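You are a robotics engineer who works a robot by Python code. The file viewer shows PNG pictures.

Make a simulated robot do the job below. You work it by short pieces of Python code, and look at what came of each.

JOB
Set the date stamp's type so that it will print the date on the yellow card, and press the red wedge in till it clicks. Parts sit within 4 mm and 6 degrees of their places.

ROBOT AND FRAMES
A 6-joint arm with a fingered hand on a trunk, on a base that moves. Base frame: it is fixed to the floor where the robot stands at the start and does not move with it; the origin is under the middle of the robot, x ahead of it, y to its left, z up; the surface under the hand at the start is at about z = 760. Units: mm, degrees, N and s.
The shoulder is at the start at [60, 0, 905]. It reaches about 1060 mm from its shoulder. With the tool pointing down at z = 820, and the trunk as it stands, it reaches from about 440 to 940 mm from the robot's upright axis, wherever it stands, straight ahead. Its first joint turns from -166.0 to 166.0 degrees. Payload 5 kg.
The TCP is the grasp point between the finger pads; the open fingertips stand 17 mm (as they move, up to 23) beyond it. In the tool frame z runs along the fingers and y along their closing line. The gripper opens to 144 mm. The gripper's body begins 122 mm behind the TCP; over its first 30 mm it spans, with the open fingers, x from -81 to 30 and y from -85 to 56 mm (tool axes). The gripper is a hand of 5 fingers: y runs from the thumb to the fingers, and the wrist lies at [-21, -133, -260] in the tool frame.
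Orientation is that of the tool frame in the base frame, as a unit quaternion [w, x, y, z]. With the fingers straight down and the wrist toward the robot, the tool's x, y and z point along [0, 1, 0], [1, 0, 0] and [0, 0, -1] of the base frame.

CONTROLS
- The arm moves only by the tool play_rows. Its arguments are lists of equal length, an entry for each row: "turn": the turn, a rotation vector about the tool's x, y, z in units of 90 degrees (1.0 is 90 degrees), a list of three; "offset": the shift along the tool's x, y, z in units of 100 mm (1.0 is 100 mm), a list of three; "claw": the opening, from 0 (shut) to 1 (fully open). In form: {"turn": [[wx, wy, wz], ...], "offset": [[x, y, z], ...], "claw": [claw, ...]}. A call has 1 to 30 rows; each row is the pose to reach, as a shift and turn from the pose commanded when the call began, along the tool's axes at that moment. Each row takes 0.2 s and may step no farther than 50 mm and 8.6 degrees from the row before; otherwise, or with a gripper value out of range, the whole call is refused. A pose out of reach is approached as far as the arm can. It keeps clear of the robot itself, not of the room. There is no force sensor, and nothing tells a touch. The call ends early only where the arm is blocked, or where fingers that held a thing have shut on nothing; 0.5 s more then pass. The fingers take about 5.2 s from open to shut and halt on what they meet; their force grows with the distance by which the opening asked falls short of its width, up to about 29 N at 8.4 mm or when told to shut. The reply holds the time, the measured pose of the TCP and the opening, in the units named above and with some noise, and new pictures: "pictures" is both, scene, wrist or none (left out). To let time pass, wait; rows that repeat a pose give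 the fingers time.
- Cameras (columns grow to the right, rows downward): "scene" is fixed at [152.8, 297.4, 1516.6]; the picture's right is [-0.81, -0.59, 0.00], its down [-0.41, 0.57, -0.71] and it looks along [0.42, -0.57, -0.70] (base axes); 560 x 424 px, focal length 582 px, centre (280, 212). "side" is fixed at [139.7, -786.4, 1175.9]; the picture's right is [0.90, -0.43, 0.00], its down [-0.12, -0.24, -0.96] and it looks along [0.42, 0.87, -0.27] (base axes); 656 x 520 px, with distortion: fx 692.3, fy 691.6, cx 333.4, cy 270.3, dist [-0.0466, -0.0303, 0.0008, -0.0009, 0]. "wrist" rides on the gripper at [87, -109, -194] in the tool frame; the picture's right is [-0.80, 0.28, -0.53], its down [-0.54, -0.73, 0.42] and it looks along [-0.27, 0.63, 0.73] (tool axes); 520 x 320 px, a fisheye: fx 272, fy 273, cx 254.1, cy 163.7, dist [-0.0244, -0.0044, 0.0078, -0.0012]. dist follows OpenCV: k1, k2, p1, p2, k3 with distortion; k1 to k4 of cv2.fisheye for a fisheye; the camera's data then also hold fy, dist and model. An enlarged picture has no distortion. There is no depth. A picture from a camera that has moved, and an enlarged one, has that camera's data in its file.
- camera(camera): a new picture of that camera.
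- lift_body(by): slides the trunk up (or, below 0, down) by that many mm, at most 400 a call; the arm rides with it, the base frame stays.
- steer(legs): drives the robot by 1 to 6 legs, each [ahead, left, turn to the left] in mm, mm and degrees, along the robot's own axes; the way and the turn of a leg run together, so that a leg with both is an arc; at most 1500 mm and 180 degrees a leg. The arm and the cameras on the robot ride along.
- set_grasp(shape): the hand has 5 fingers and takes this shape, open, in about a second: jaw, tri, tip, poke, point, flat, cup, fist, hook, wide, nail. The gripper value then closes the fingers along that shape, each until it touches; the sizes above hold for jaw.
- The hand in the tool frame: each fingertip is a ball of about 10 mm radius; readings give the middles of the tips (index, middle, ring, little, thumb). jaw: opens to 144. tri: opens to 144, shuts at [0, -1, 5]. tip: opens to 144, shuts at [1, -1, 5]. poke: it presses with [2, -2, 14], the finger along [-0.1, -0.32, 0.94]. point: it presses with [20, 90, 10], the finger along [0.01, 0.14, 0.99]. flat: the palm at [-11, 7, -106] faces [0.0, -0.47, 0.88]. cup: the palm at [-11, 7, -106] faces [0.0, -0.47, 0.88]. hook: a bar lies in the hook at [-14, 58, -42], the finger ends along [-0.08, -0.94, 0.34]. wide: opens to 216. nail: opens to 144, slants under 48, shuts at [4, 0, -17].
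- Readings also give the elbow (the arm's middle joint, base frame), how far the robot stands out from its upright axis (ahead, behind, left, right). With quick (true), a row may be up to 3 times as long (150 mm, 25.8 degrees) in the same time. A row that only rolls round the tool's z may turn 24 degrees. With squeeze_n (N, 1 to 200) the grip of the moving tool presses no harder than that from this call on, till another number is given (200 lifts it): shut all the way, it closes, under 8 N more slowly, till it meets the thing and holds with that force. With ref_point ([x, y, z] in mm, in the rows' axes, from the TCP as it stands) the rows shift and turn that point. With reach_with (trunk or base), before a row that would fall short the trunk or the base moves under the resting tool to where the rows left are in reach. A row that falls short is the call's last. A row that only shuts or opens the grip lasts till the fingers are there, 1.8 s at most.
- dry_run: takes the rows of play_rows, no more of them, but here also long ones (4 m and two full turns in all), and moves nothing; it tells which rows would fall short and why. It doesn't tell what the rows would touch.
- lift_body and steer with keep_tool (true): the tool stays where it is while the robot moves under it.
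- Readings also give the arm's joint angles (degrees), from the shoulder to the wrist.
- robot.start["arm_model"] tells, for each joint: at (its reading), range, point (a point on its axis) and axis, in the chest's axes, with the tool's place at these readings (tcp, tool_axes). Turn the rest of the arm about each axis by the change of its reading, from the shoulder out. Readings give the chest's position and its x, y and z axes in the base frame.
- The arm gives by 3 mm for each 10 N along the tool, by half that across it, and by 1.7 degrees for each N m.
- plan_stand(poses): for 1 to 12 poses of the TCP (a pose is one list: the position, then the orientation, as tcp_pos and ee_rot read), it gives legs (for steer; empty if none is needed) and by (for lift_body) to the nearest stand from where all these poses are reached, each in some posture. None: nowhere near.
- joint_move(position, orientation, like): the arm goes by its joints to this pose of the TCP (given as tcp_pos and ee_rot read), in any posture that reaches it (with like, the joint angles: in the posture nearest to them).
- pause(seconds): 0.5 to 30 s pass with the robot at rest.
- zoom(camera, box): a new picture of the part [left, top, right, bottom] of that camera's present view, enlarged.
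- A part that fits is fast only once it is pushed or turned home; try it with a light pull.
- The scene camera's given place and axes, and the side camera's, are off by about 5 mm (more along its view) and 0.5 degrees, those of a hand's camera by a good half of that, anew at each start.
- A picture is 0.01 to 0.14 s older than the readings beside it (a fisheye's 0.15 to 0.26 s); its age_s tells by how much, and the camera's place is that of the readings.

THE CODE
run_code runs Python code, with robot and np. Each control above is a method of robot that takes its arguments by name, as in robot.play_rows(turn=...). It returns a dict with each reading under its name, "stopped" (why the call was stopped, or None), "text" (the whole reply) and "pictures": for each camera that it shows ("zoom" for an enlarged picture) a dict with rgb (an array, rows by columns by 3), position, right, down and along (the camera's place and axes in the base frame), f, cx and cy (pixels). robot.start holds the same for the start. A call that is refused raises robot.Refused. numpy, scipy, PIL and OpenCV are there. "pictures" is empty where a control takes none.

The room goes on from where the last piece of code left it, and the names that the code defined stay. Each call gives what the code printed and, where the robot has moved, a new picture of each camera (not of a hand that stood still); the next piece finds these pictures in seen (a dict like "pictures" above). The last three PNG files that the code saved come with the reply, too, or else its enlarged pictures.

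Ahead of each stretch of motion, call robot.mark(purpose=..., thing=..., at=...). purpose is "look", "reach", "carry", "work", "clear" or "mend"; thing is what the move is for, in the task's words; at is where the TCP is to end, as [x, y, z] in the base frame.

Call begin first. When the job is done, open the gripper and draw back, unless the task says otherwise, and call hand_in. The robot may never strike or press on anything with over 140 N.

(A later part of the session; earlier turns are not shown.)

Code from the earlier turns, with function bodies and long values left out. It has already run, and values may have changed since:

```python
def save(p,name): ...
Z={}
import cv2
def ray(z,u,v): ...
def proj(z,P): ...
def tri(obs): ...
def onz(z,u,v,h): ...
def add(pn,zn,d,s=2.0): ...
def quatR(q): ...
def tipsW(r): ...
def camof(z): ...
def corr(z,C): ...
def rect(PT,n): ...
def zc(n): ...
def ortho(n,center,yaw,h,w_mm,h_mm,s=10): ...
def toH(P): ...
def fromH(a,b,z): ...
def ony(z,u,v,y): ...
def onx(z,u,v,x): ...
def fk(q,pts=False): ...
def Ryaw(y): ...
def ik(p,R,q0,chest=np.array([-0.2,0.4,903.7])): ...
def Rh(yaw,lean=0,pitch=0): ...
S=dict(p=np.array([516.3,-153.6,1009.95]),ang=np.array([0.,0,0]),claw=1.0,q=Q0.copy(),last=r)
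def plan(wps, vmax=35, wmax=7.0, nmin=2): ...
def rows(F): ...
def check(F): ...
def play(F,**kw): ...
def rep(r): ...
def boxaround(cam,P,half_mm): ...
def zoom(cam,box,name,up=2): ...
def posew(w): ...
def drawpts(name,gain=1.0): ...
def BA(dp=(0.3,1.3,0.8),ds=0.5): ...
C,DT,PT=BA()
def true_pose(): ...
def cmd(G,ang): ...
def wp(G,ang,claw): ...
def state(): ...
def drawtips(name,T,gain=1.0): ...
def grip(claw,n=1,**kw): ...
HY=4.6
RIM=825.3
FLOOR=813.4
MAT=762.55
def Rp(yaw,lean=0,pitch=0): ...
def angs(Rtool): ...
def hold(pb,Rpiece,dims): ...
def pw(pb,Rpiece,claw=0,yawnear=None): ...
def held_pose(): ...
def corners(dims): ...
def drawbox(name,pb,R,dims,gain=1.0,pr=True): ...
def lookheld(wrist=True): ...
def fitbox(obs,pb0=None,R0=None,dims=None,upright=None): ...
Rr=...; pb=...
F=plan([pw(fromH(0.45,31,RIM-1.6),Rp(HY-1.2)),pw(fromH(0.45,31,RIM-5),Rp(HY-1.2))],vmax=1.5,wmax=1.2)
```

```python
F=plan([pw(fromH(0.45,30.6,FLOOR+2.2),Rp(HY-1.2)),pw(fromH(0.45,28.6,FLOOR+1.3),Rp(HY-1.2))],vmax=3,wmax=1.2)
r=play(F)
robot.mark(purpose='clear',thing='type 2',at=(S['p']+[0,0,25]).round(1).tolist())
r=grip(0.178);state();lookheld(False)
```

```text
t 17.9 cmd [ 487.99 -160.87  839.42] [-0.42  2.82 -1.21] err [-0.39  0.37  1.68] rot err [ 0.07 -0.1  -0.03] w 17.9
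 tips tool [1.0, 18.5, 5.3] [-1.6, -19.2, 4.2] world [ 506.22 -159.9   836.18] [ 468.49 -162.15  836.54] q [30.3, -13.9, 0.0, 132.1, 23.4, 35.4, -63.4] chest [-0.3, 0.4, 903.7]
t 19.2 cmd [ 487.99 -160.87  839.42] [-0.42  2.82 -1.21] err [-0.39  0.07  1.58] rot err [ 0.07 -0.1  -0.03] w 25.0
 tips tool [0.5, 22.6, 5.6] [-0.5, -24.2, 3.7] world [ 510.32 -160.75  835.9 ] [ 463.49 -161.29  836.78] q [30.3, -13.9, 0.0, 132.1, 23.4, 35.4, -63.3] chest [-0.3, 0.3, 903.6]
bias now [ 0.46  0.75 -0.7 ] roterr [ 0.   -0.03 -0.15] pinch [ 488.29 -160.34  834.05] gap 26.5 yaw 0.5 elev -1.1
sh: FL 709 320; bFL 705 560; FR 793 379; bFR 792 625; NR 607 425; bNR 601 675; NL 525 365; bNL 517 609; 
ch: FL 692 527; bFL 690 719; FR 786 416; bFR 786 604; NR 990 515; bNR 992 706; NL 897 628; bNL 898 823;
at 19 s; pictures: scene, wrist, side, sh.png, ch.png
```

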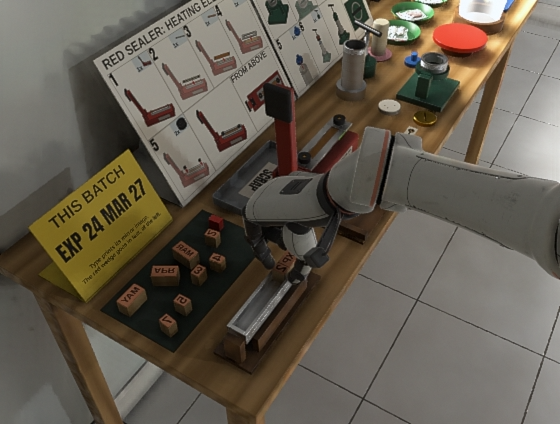

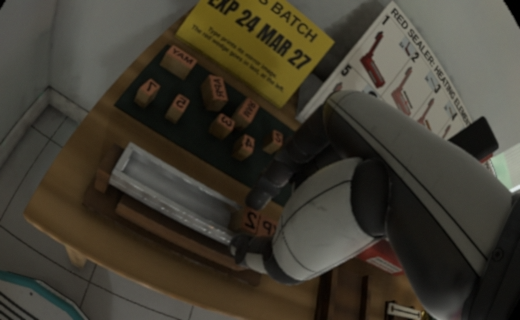

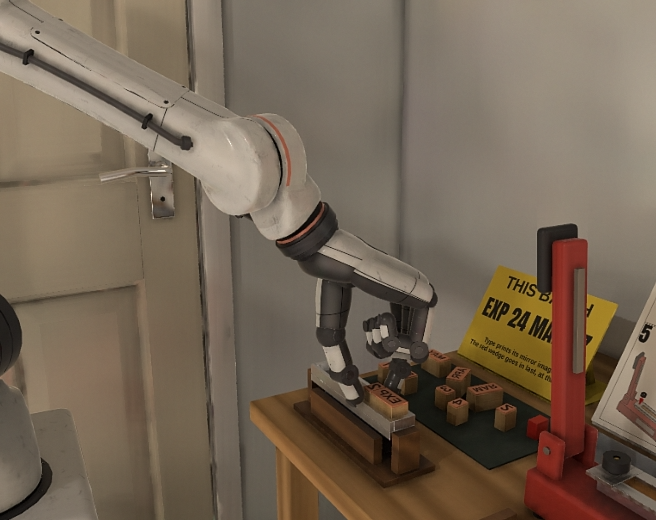

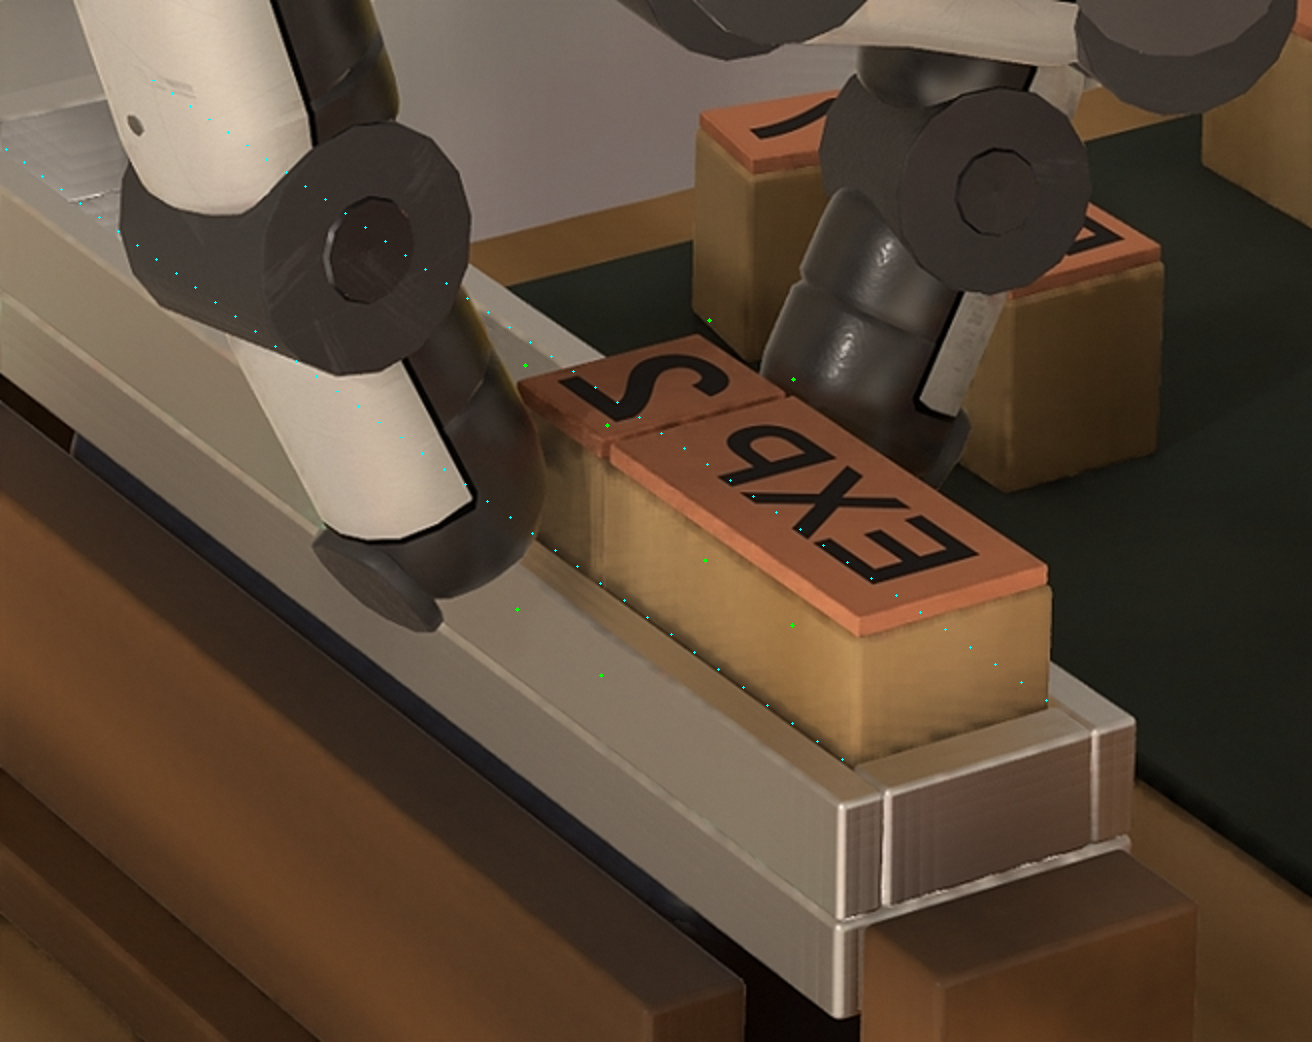

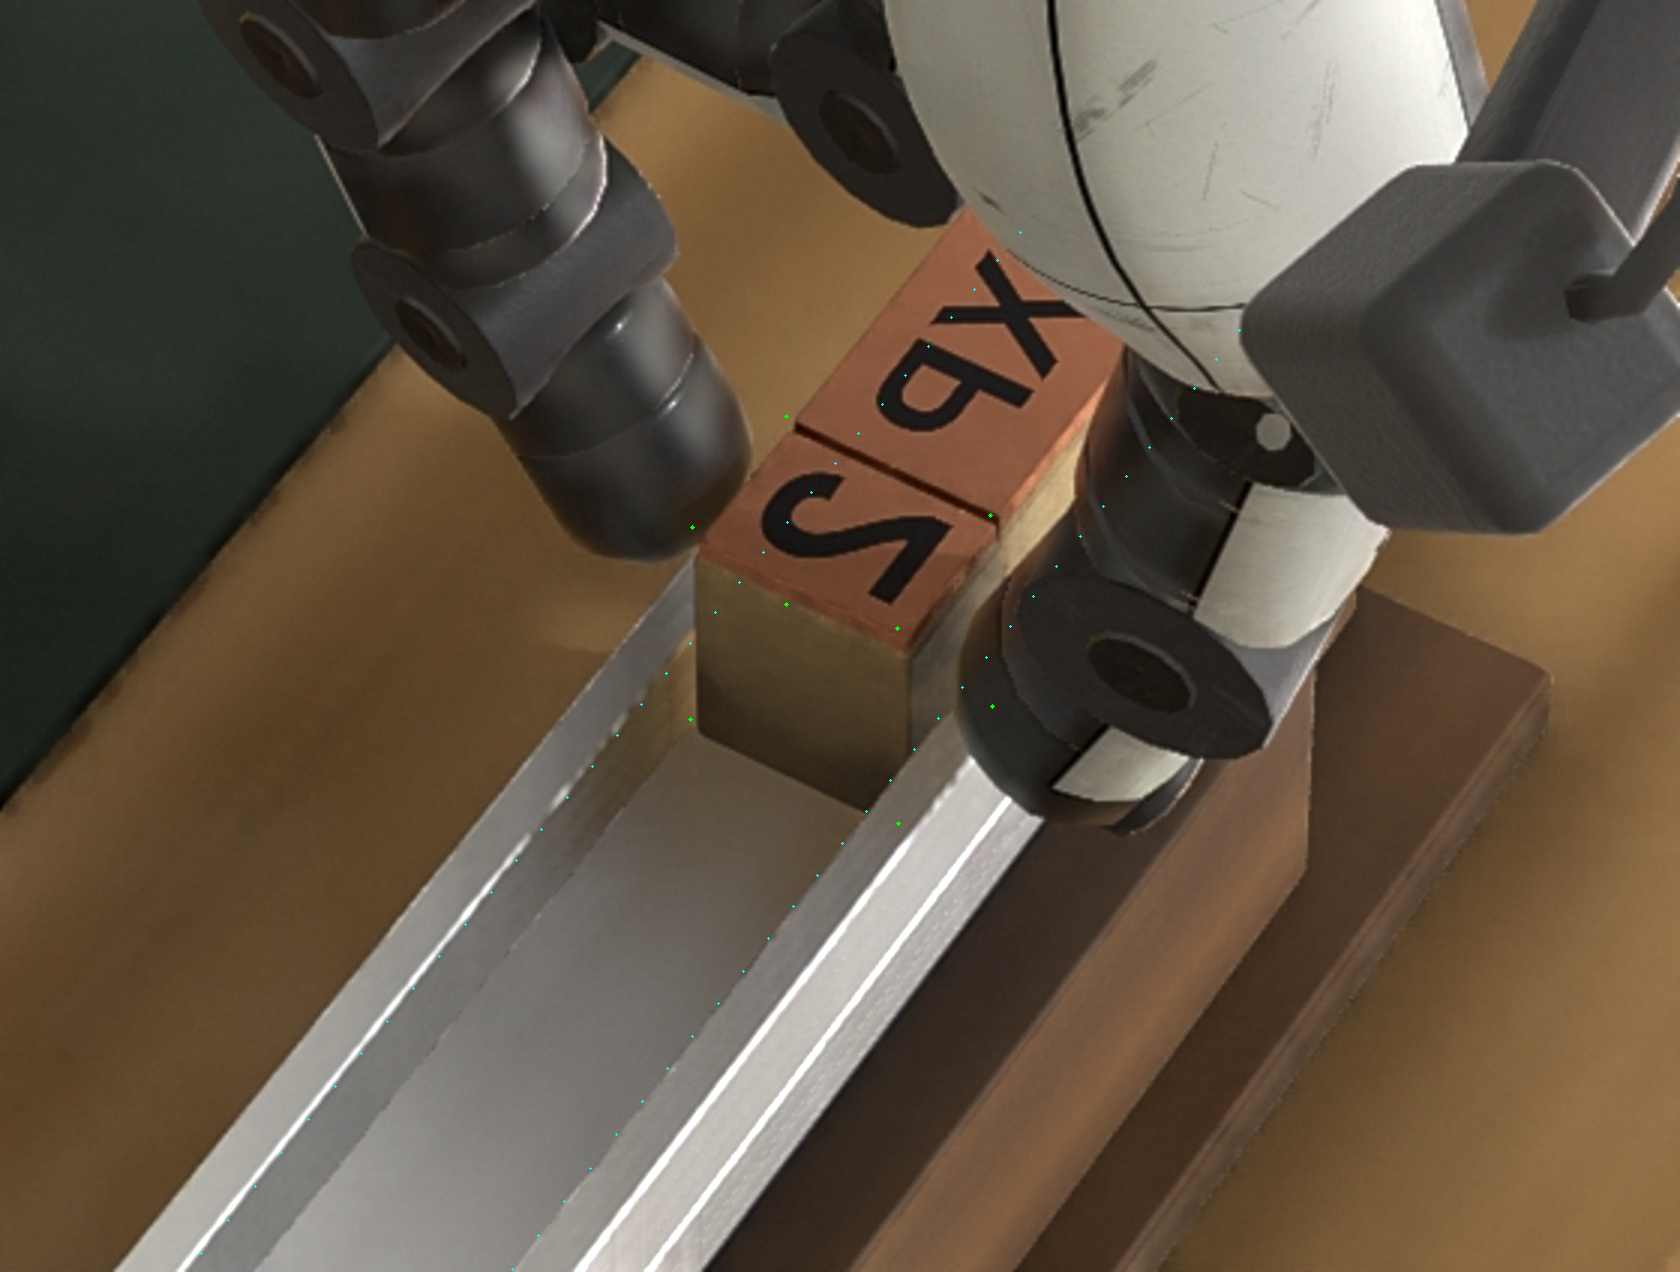

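```python
GP=np.array([0,-0.25,4.65]); BIAS=np.array([0.8,-0.2,0.5])
def tipscmd():
    R=Rh(*S['ang']);return S['p']+BIAS+np.array(S['last']['fingertips'])[[0,4]]@R.T
def looktips(piece=None):
    T=tipscmd();P=T.mean(0)-[0,0,8];print('cmd tips',T)
    for cam,n,up in (('side','st',2),('scene','ct',3)):
        zoom(cam,boxaround(cam,P,40),n,up)
        if piece is not None:
            z=zc(n);im=Z[n]['rgb']
            for k in ('FL','FR','NR','NL'):
                u,v=proj(z,PT[piece+'_'+k])[0];cv2.circle(im,(int(u),int(v)),2,(0,255,255),-1)
        drawtips(n,T,1.3)
def shift(ds,dc):
    # observed minus drawn, px, in side and scene
    P=tipscmd().mean(0);a=proj(zc('st'),P)[0]+ds;b=proj(zc('ct'),P)[0]+dc
    Q,e=tri([(zc('st'),*a),(zc('ct'),*b)]);print('shift',Q-P,e);return Q-P
def dirv(y): return np.array([np.cos(np.radians(y)),np.sin(np.radians(y)),0])
c4=rect(PT,'4')[0];y4=10.84
G4=c4-1.2*dirv(y4)-0.8*dirv(y4+90);A=[y4-2.5,2,-2.2]
robot.mark(purpose='reach',thing='type 4',at=cmd([G4[0],G4[1],783],A).round(1).tolist())
F=plan([(S['p']+[0,0,22],S['ang'],0.178),wp([545,-156,860],[4,2,-2],0.178),wp([G4[0]-3,G4[1],820],A,0.178),wp([G4[0],G4[1],800],A,0.178)],vmax=25);F[:,6]=0.178
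print(F[:,:3].round(0).tolist())
r=play(F);state();looktips('4')
```

```text
[[488.0, -161.0, 845.0], [488.0, -161.0, 862.0], [510.0, -159.0, 864.0], [532.0, -157.0, 864.0], [554.0, -155.0, 863.0], [575.0, -154.0, 855.0], [593.0, -153.0, 843.0], [608.0, -152.0, 826.0], [611.0, -152.0, 810.0], [611.0, -152.0, 804.0]]
t 21.7 cmd [ 611.44 -151.98  804.15] [ 8.34  2.   -2.2 ] err [ 0.86 -0.52  0.55] rot err [-0.12  0.06  0.13] w 25.3
 tips tool [2.8, 21.9, 6.1] [-0.4, -23.5, 3.8] world [ 633.79 -146.69  799.32] [ 589.29 -156.47  800.05] q [24.2, 7.4, 0.0, 115.5, 33.3, 32.8, -73.9] chest [0.1, 0.3, 903.6]
bias now [ 0.61 -0.04 -0.01] roterr [-0.12  0.22  0.06] pinch [ 611.82 -150.99  799.12] gap 25.3 yaw 12.3 elev -1.1
cmd tips [[ 633.75 -146.41  799.3 ]
 [ 589.23 -156.09  799.97]]
at 22 s; pictures: scene, wrist, side, st.png, ct.png
```

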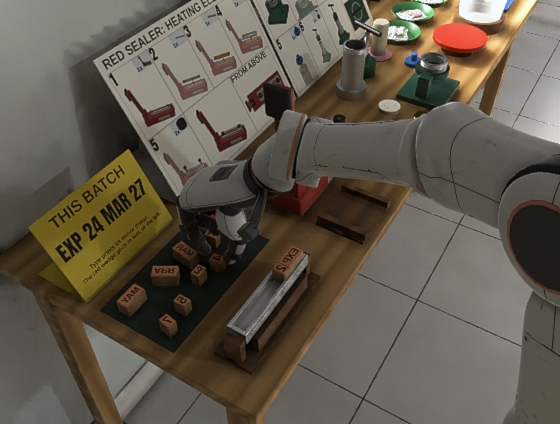

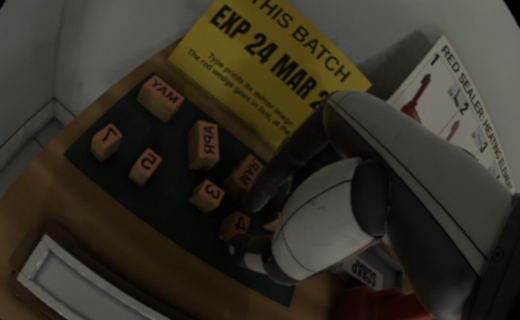

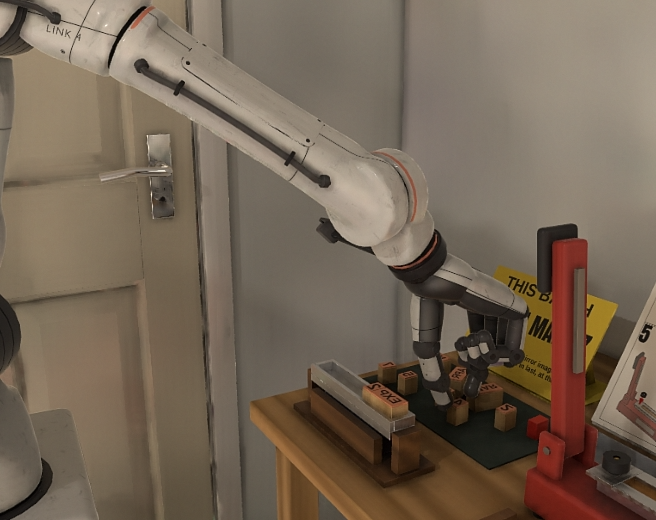

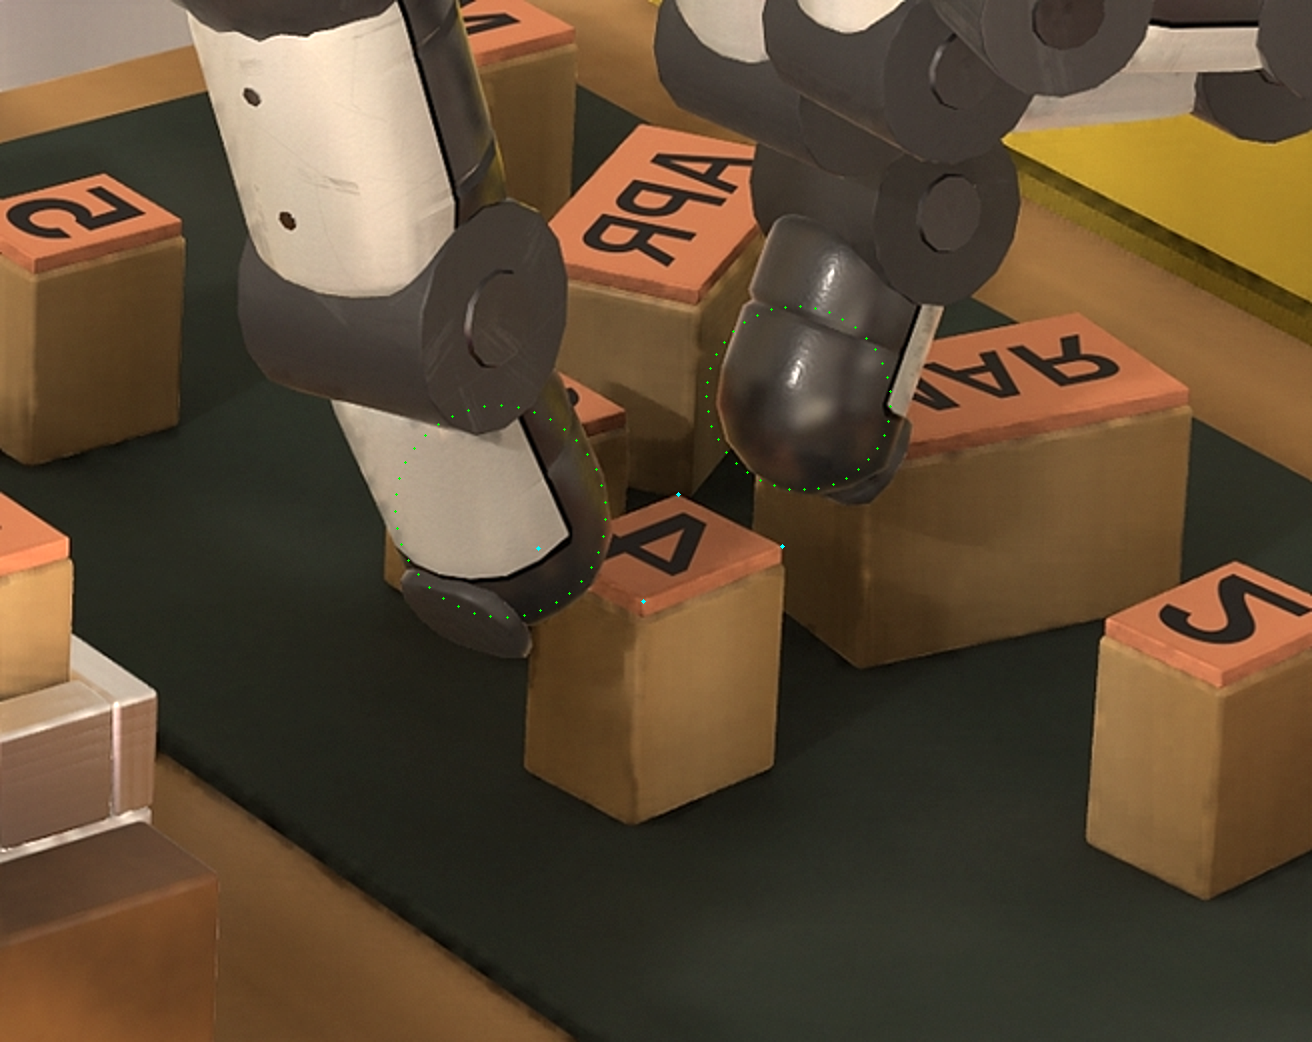

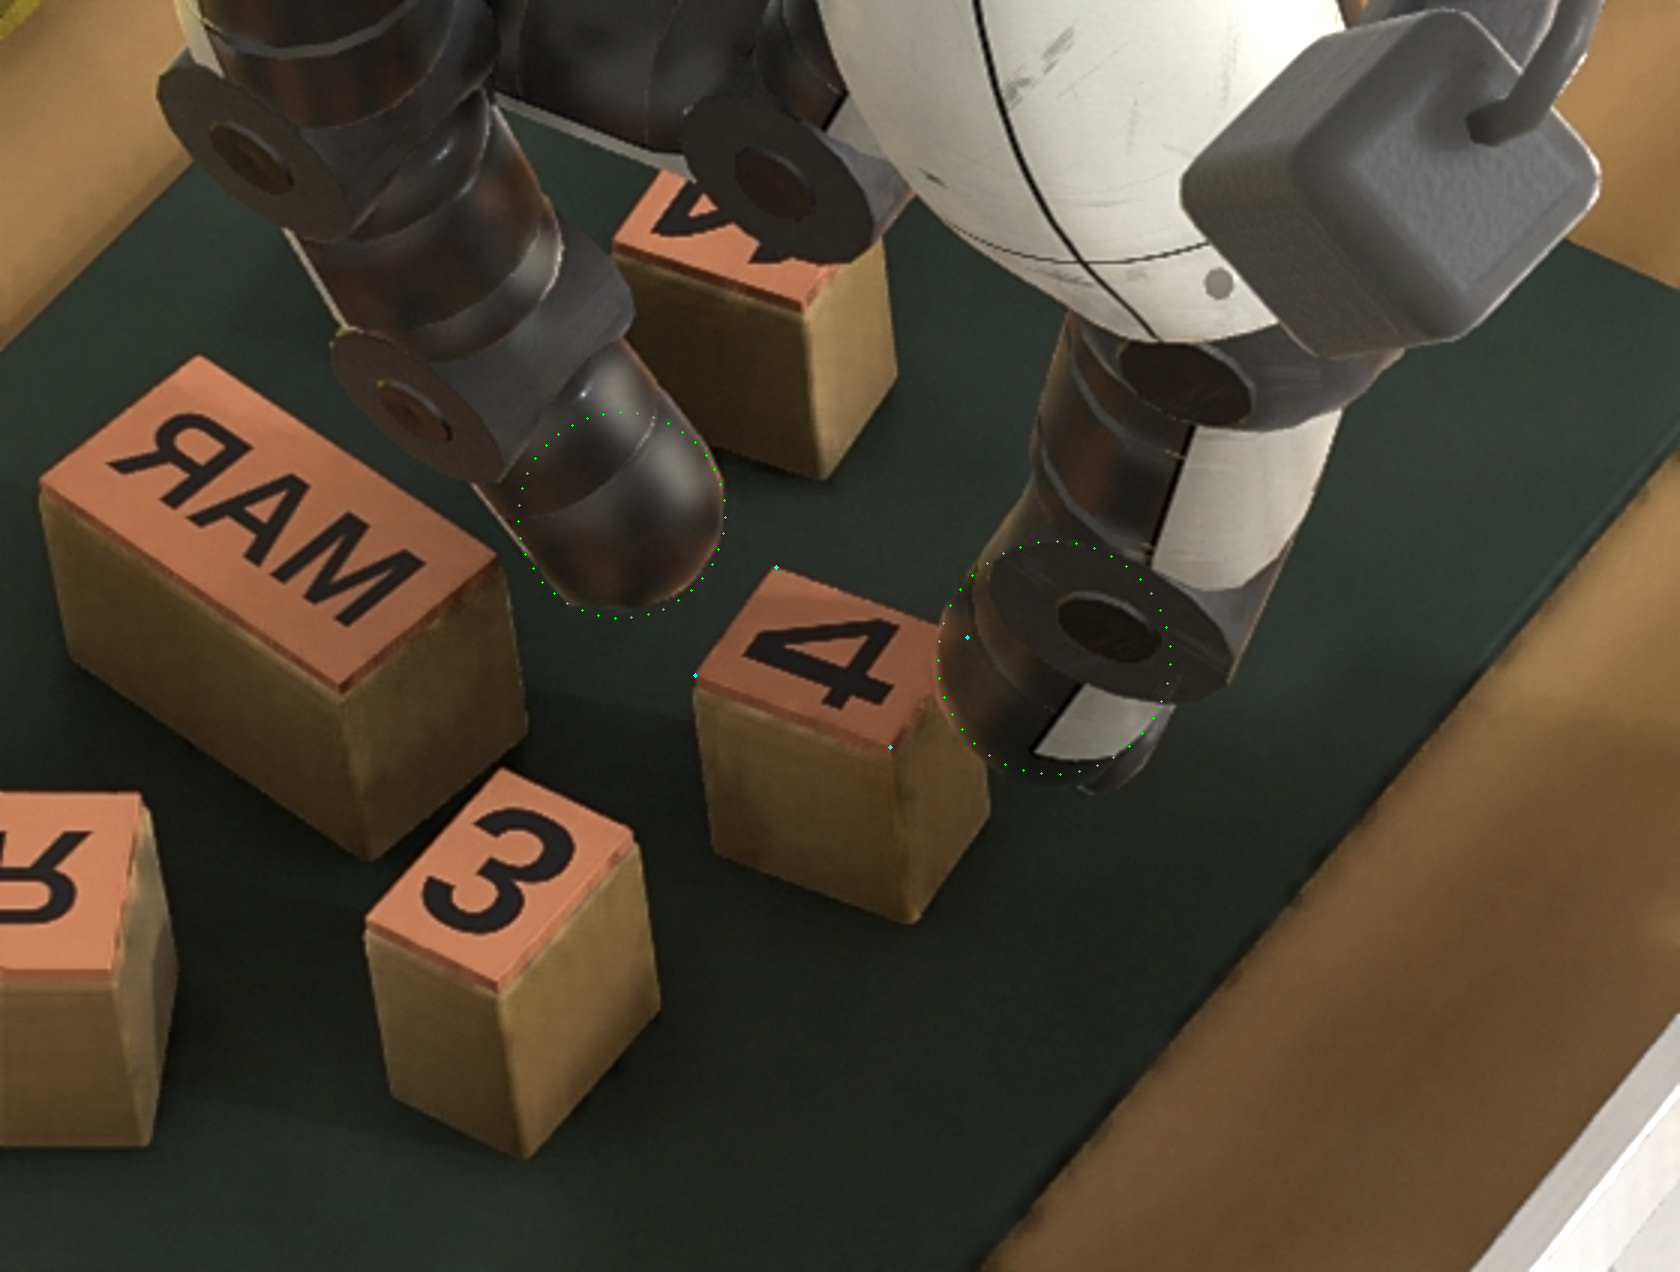

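```python
F=plan([(S['p']+[0,0,-16.5],S['ang'],0.178)],vmax=6);F[:,6]=0.178
r=play(F);state();looktips('4')
```

```text
t 23.0 cmd [ 611.44 -151.98  787.65] [ 8.34  2.   -2.2 ] err [-0.34  0.18  0.35] rot err [-0.12  0.06  0.13] w 29.5
 tips tool [6.2, 22.5, 6.0] [-0.4, -23.5, 3.8] world [ 632.69 -142.54  782.61] [ 588.09 -155.77  783.35] q [24.2, 8.7, 0.0, 116.4, 36.9, 30.9, -76.8] chest [0.1, 0.2, 903.6]
bias now [ 1.24  0.47 -0.09] roterr [-0.04 -0.06  0.08] pinch [ 612.5  -148.7   782.54] gap 26.2 yaw 16.5 elev -0.8
cmd tips [[ 633.85 -142.96  782.81]
 [ 589.23 -156.09  783.47]]
at 23 s; pictures: scene, wrist, side, st.png, ct.png
```

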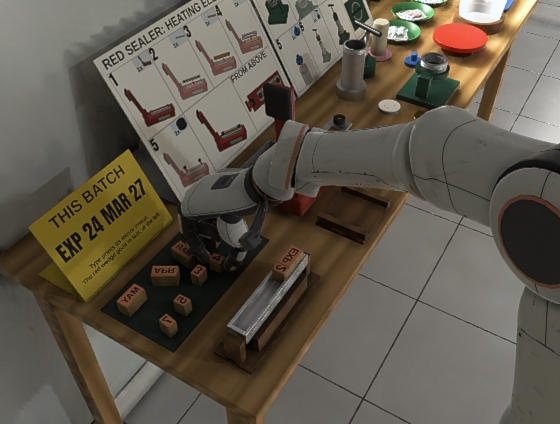

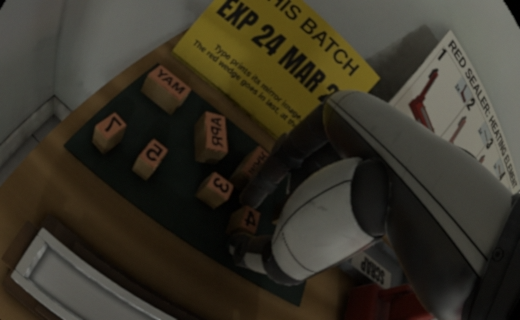

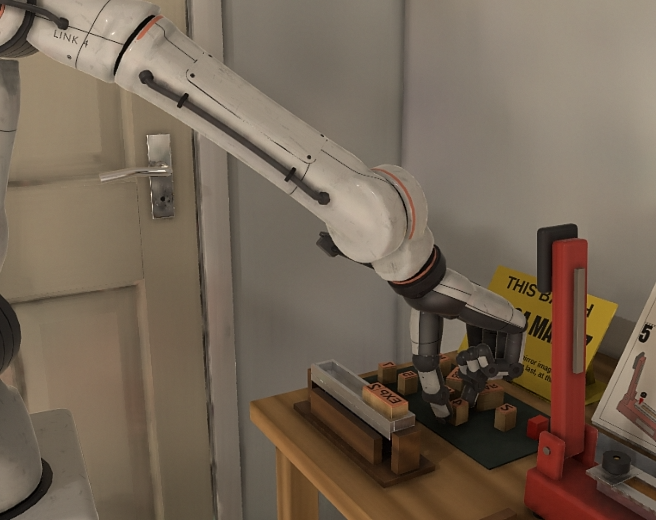

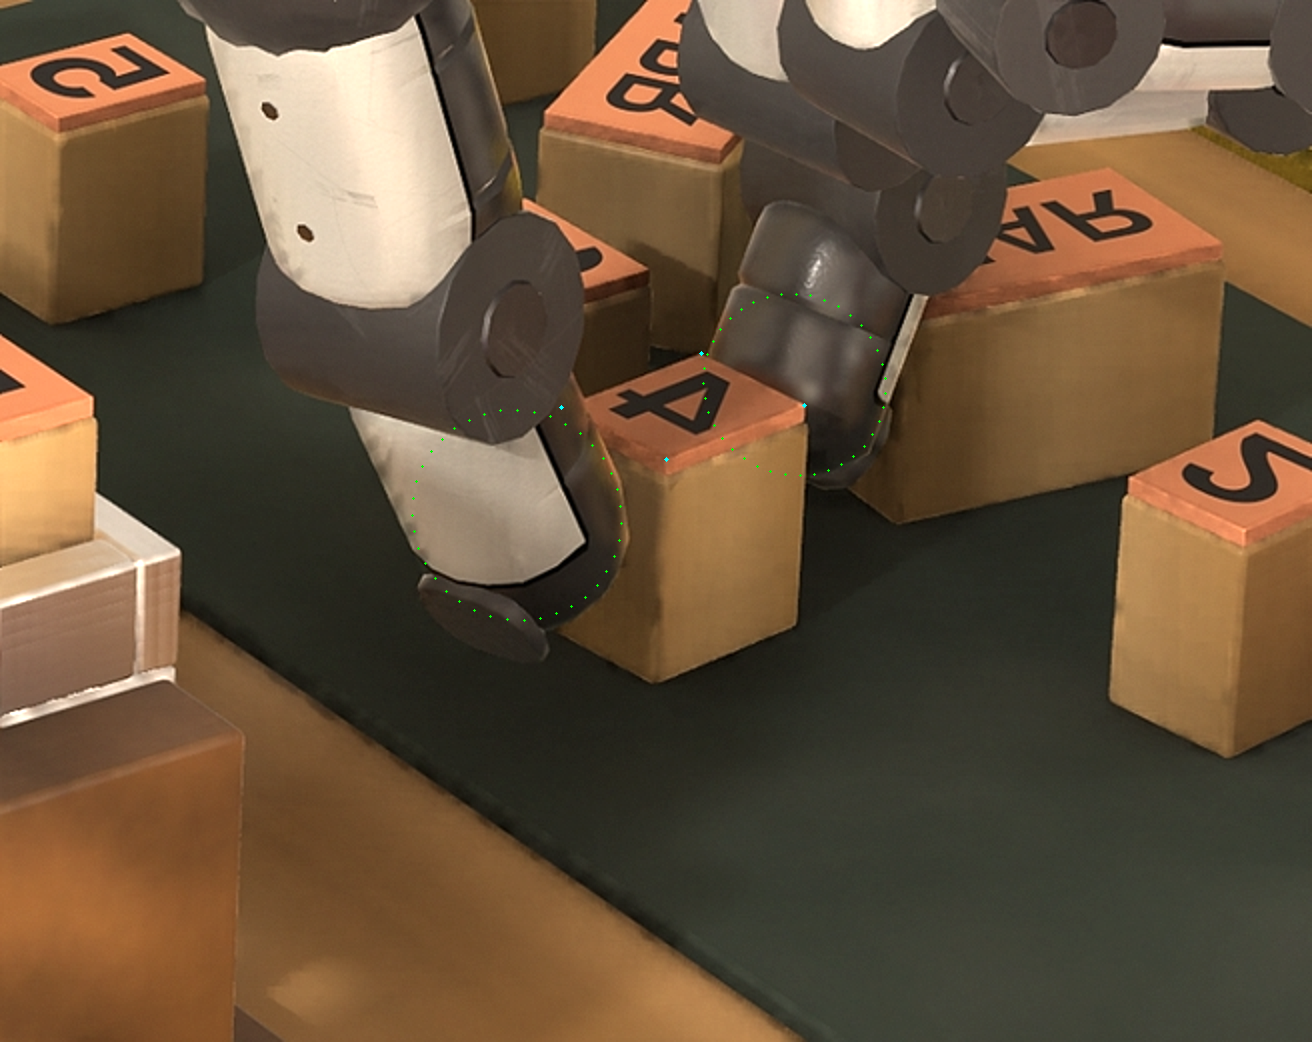

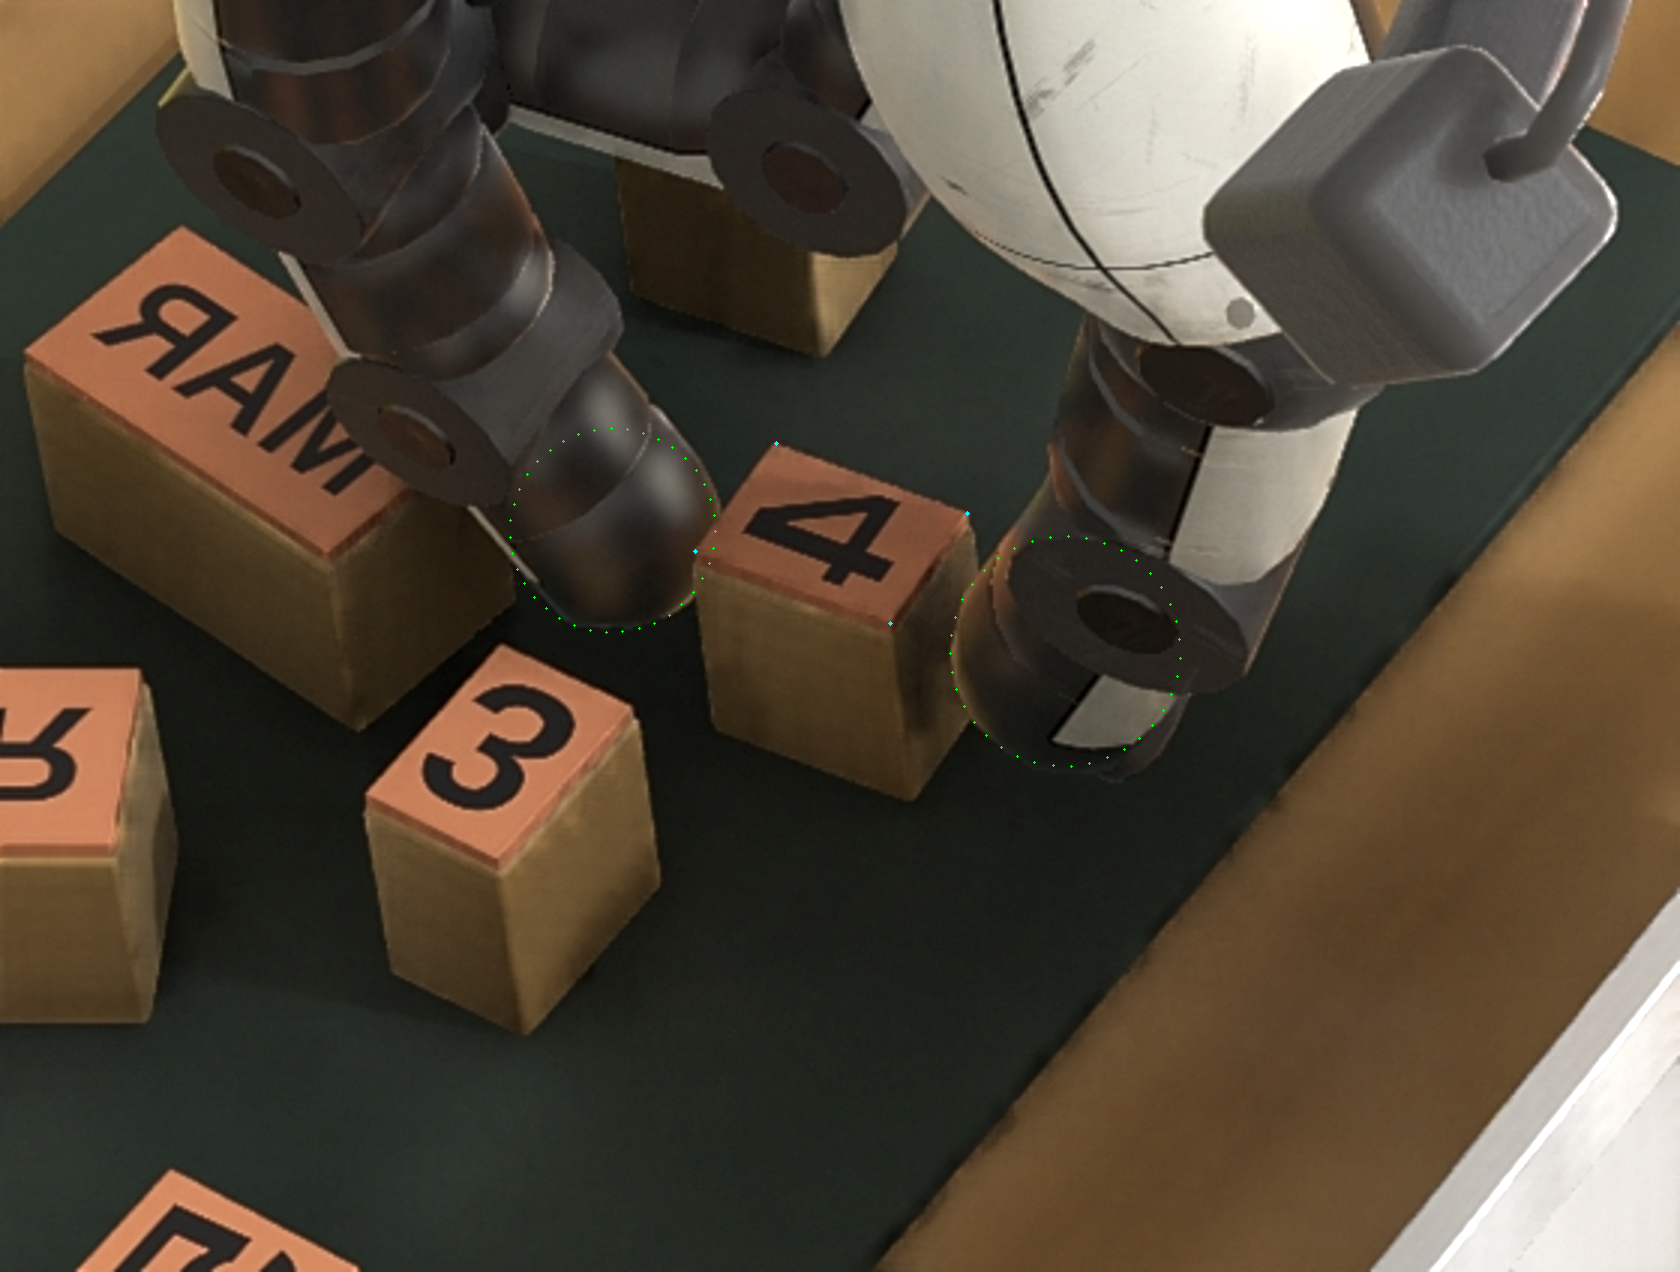

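```python
r=grip(0,squeeze_n=9);state()
hold([c4[0],c4[1],MAT],Rp(y4),(22,16,26));lookheld(False)
```

```text
t 24.3 cmd [ 611.44 -151.98  787.65] [ 8.34  2.   -2.2 ] err [-0.24  0.28  0.45] rot err [-0.12  0.06  0.13] w 24.5
 tips tool [3.3, 22.2, 5.2] [-0.8, -16.0, 3.3] world [ 632.88 -145.33  783.61] [ 595.64 -154.95  784.24] q [24.2, 8.7, 0.0, 116.4, 36.9, 30.9, -76.8] chest [0.2, 0.2, 903.6]
bias now [1.31 0.51 0.02] roterr [-0.1  -0.07  0.09] pinch [ 616.35 -149.77  783.5 ] gap 18.2 yaw 14.4 elev -0.8
sh: FL 677 329; bFL 665 545; FR 781 381; bFR 772 602; NR 641 435; bNR 629 660; NL 538 382; bNL 523 603; 
ch: FL 695 551; bFL 714 730; FR 775 443; bFR 795 619; NR 968 514; bNR 991 691; NL 890 622; bNL 911 804;
at 24 s; pictures: scene, wrist, side, sh.png, ch.png
```

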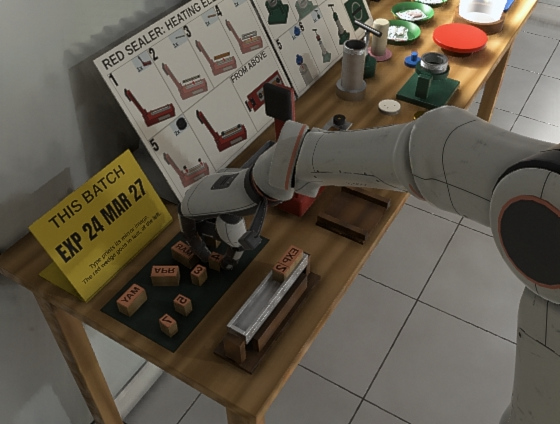

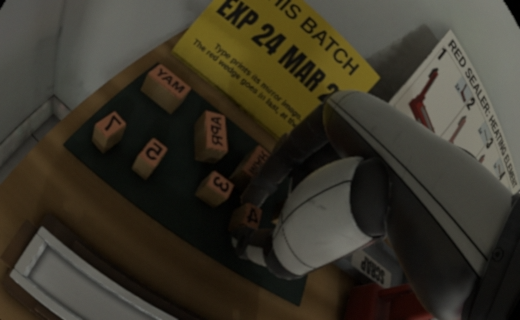

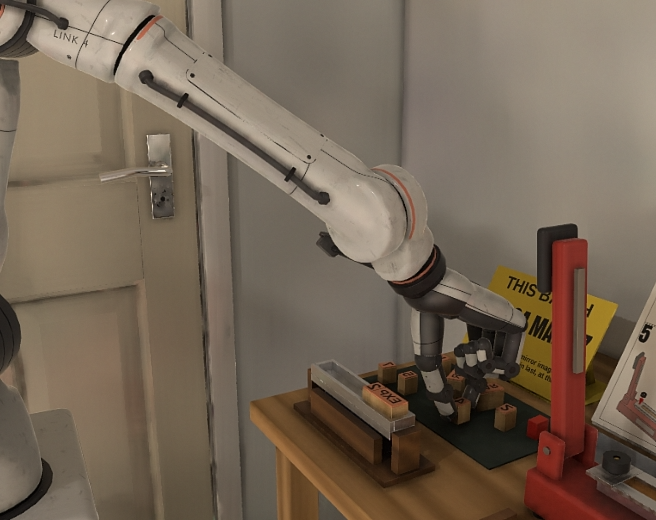

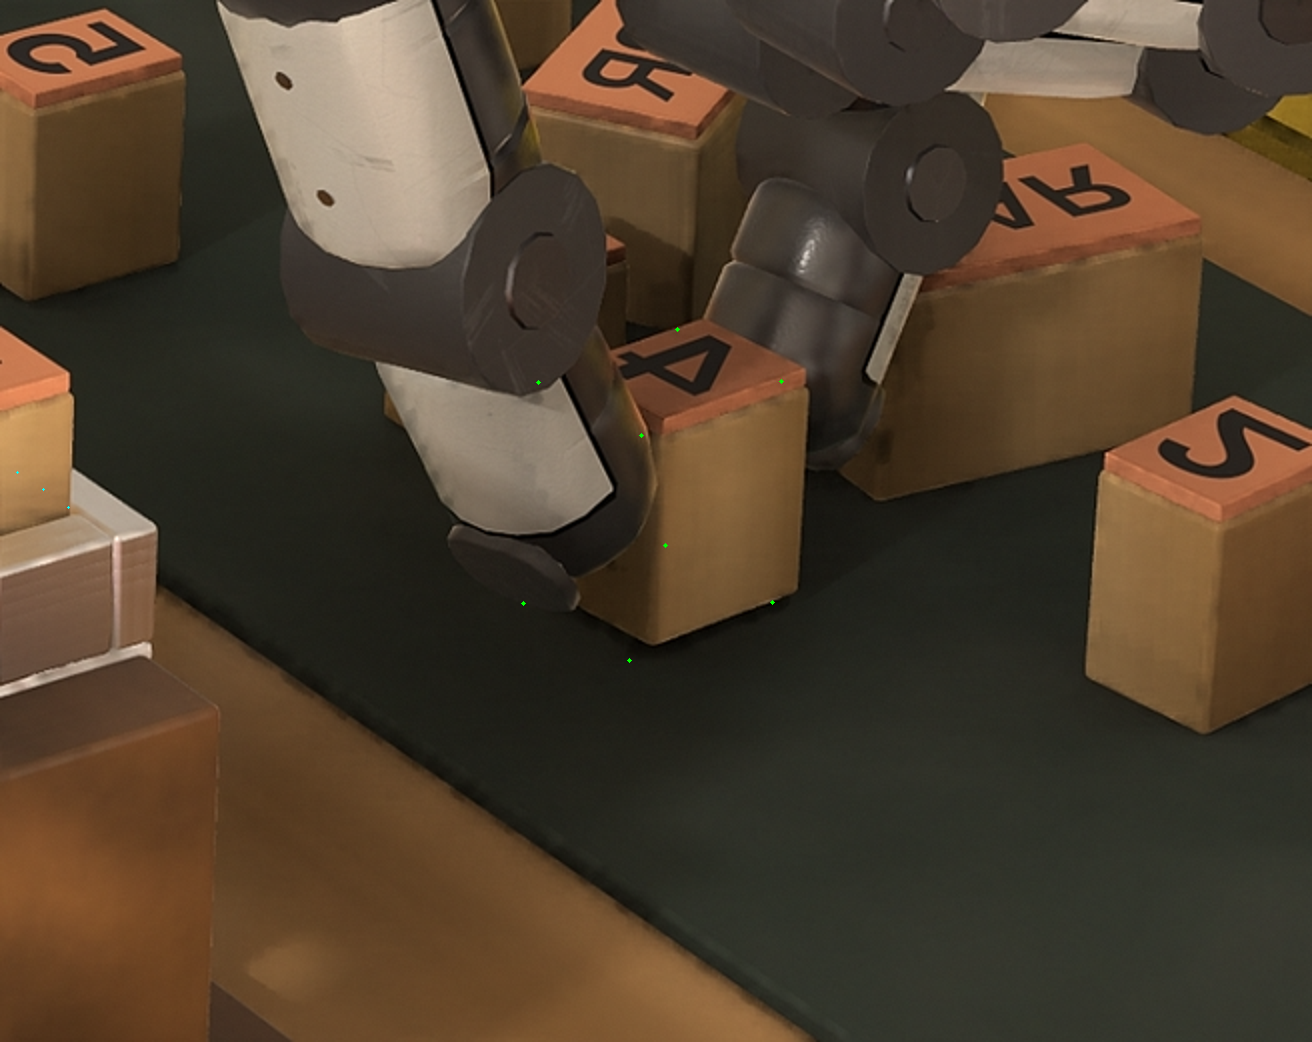

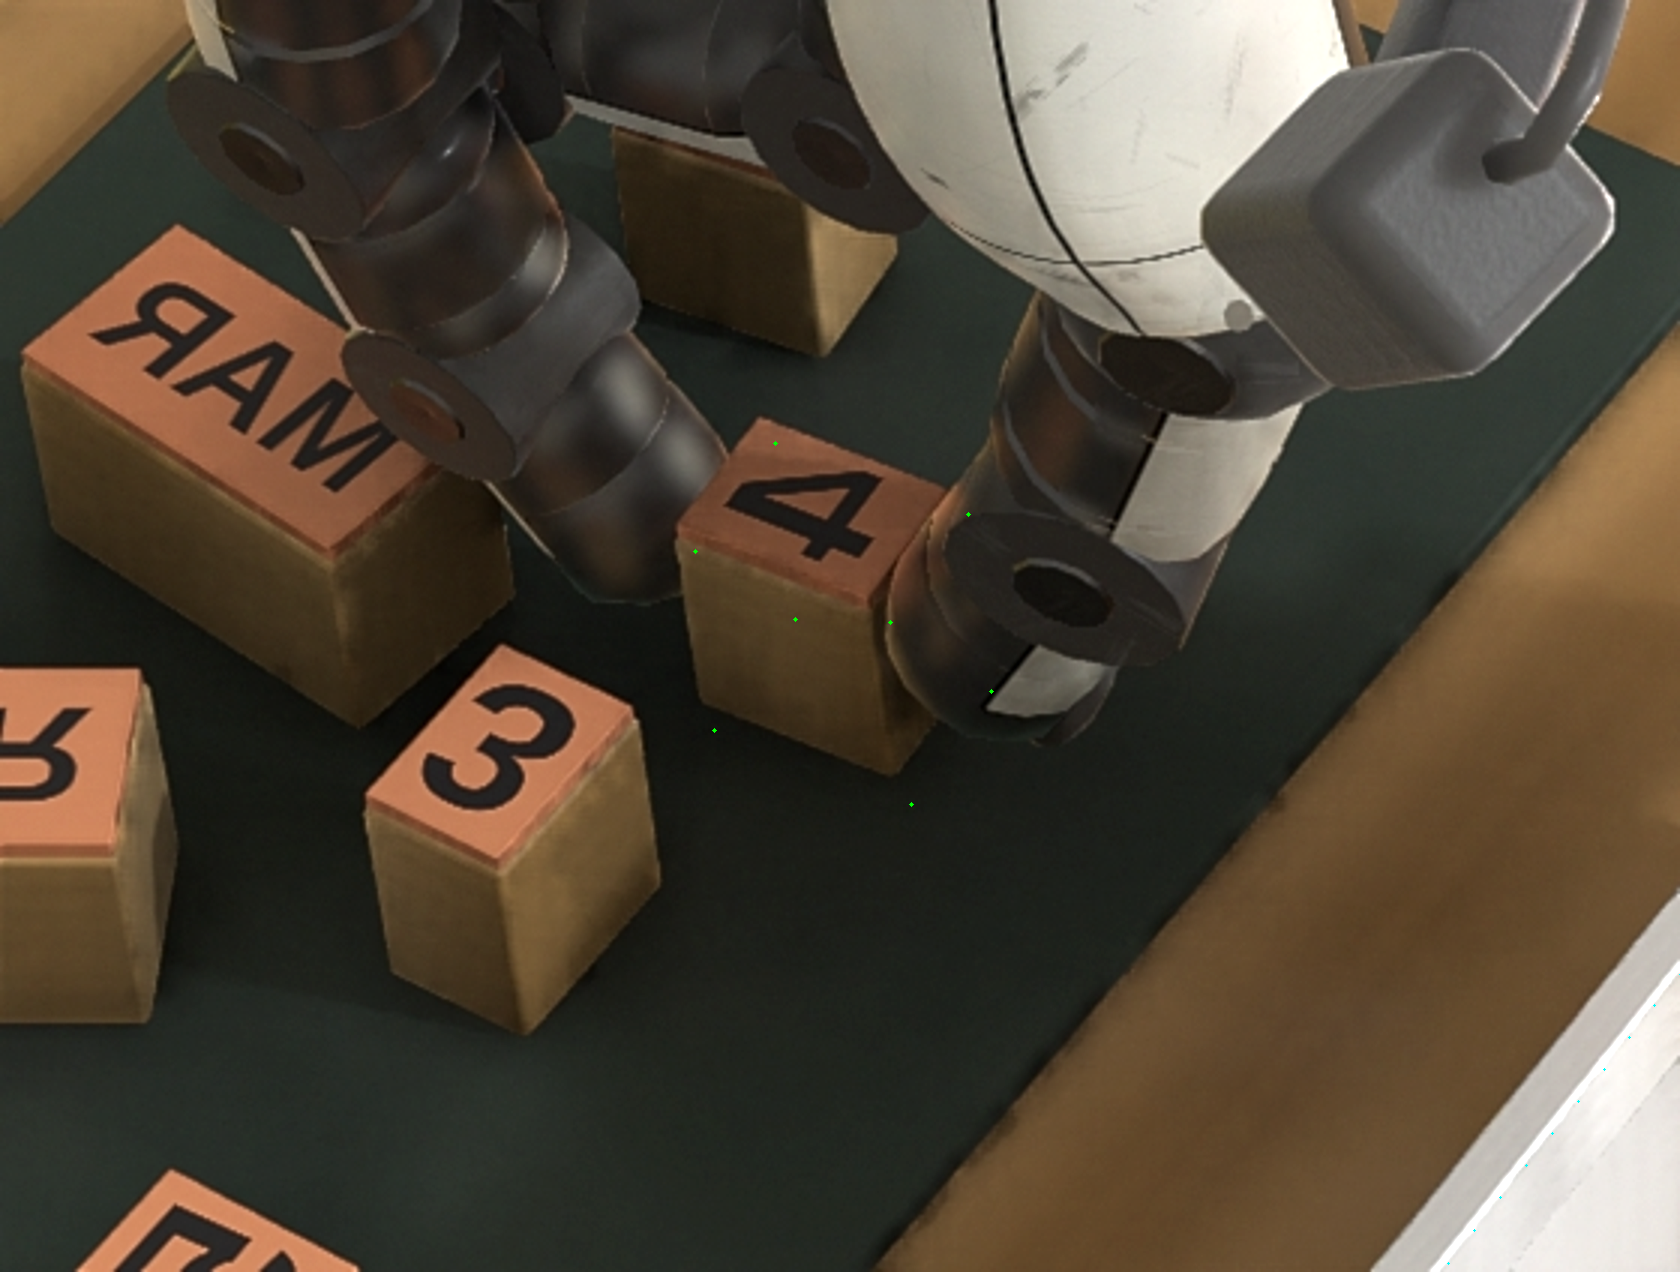

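```python
pb,Rr=fitbox(dict(sh=dict(FL=(705,319),FR=(805,371),NR=(664,421),bNR=(654,645),bFR=(797,590)),ch=dict(FL=(678,524),FR=(759,416),NL=(868,596),bFL=(700,703),bNL=(893,777))))
hold(pb,Rr,(22,16,26))
tgt=fromH(-0.1,49,RIM+3)
robot.mark(purpose='carry',thing='type 4',at=pw(fromH(0,45,FLOOR+1),Rp(HY))[0].round(1).tolist())
F=plan([pw(pb+[-2,0,32],Rr),pw([560,-146,RIM+20],Rp(7)),pw(tgt+[8,-0.5,17],Rp(HY)),pw(tgt,Rp(HY))],vmax=25)
r=play(F);state();lookheld()
```

```text
rms 0.51 max 1.3 pb [ 615.73 -152.23  763.89] slot [126.54  27.13 763.89] rot about a,b,z [-0.45  0.44  5.08] wrist off [0. 0. 0.]
 bottom corners [array([136.8,  36.1, 763.7]), array([138.2,  20.1, 763.9]), array([116.3,  18.2, 764. ]), array([114.9,  34.1, 763.9])]
t 26.8 cmd [ 483.32 -140.15  852.03] [ 3.25  1.56 -2.65] err [-1.02  1.25  1.37] rot err [-0.13 -0.07 -0.21] w 21.8
 tips tool [0.9, 21.2, 4.9] [-4.5, -16.9, 4.2] world [ 503.64 -137.01  849.48] [ 465.88 -144.4   848.54] q [30.2, -16.8, 0.0, 133.3, 26.8, 39.0, -69.6] chest [-0.4, 0.4, 903.7]
bias now [0.31 1.36 1.12] roterr [-0.16 -0.2  -0.12] pinch [ 486.64 -140.48  848.78] gap 18.2 yaw 11.2 elev 1.5
sh: FL 707 318; bFL 704 556; FR 791 372; bFR 791 616; NR 608 416; bNR 604 665; NL 527 361; bNL 520 604; 
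ch: FL 690 532; bFL 691 729; FR 784 417; bFR 787 608; NR 995 516; bNR 1000 710; NL 902 633; bNL 905 832; 
wh: FL 661 258; bFL 494 351; FR 801 345; bFR 632 434; NR 745 565; bNR 570 650; NL 597 478; bNL 422 567;
at 27 s; pictures: scene, wrist, side, sh.png, ch.png, wh.png
```

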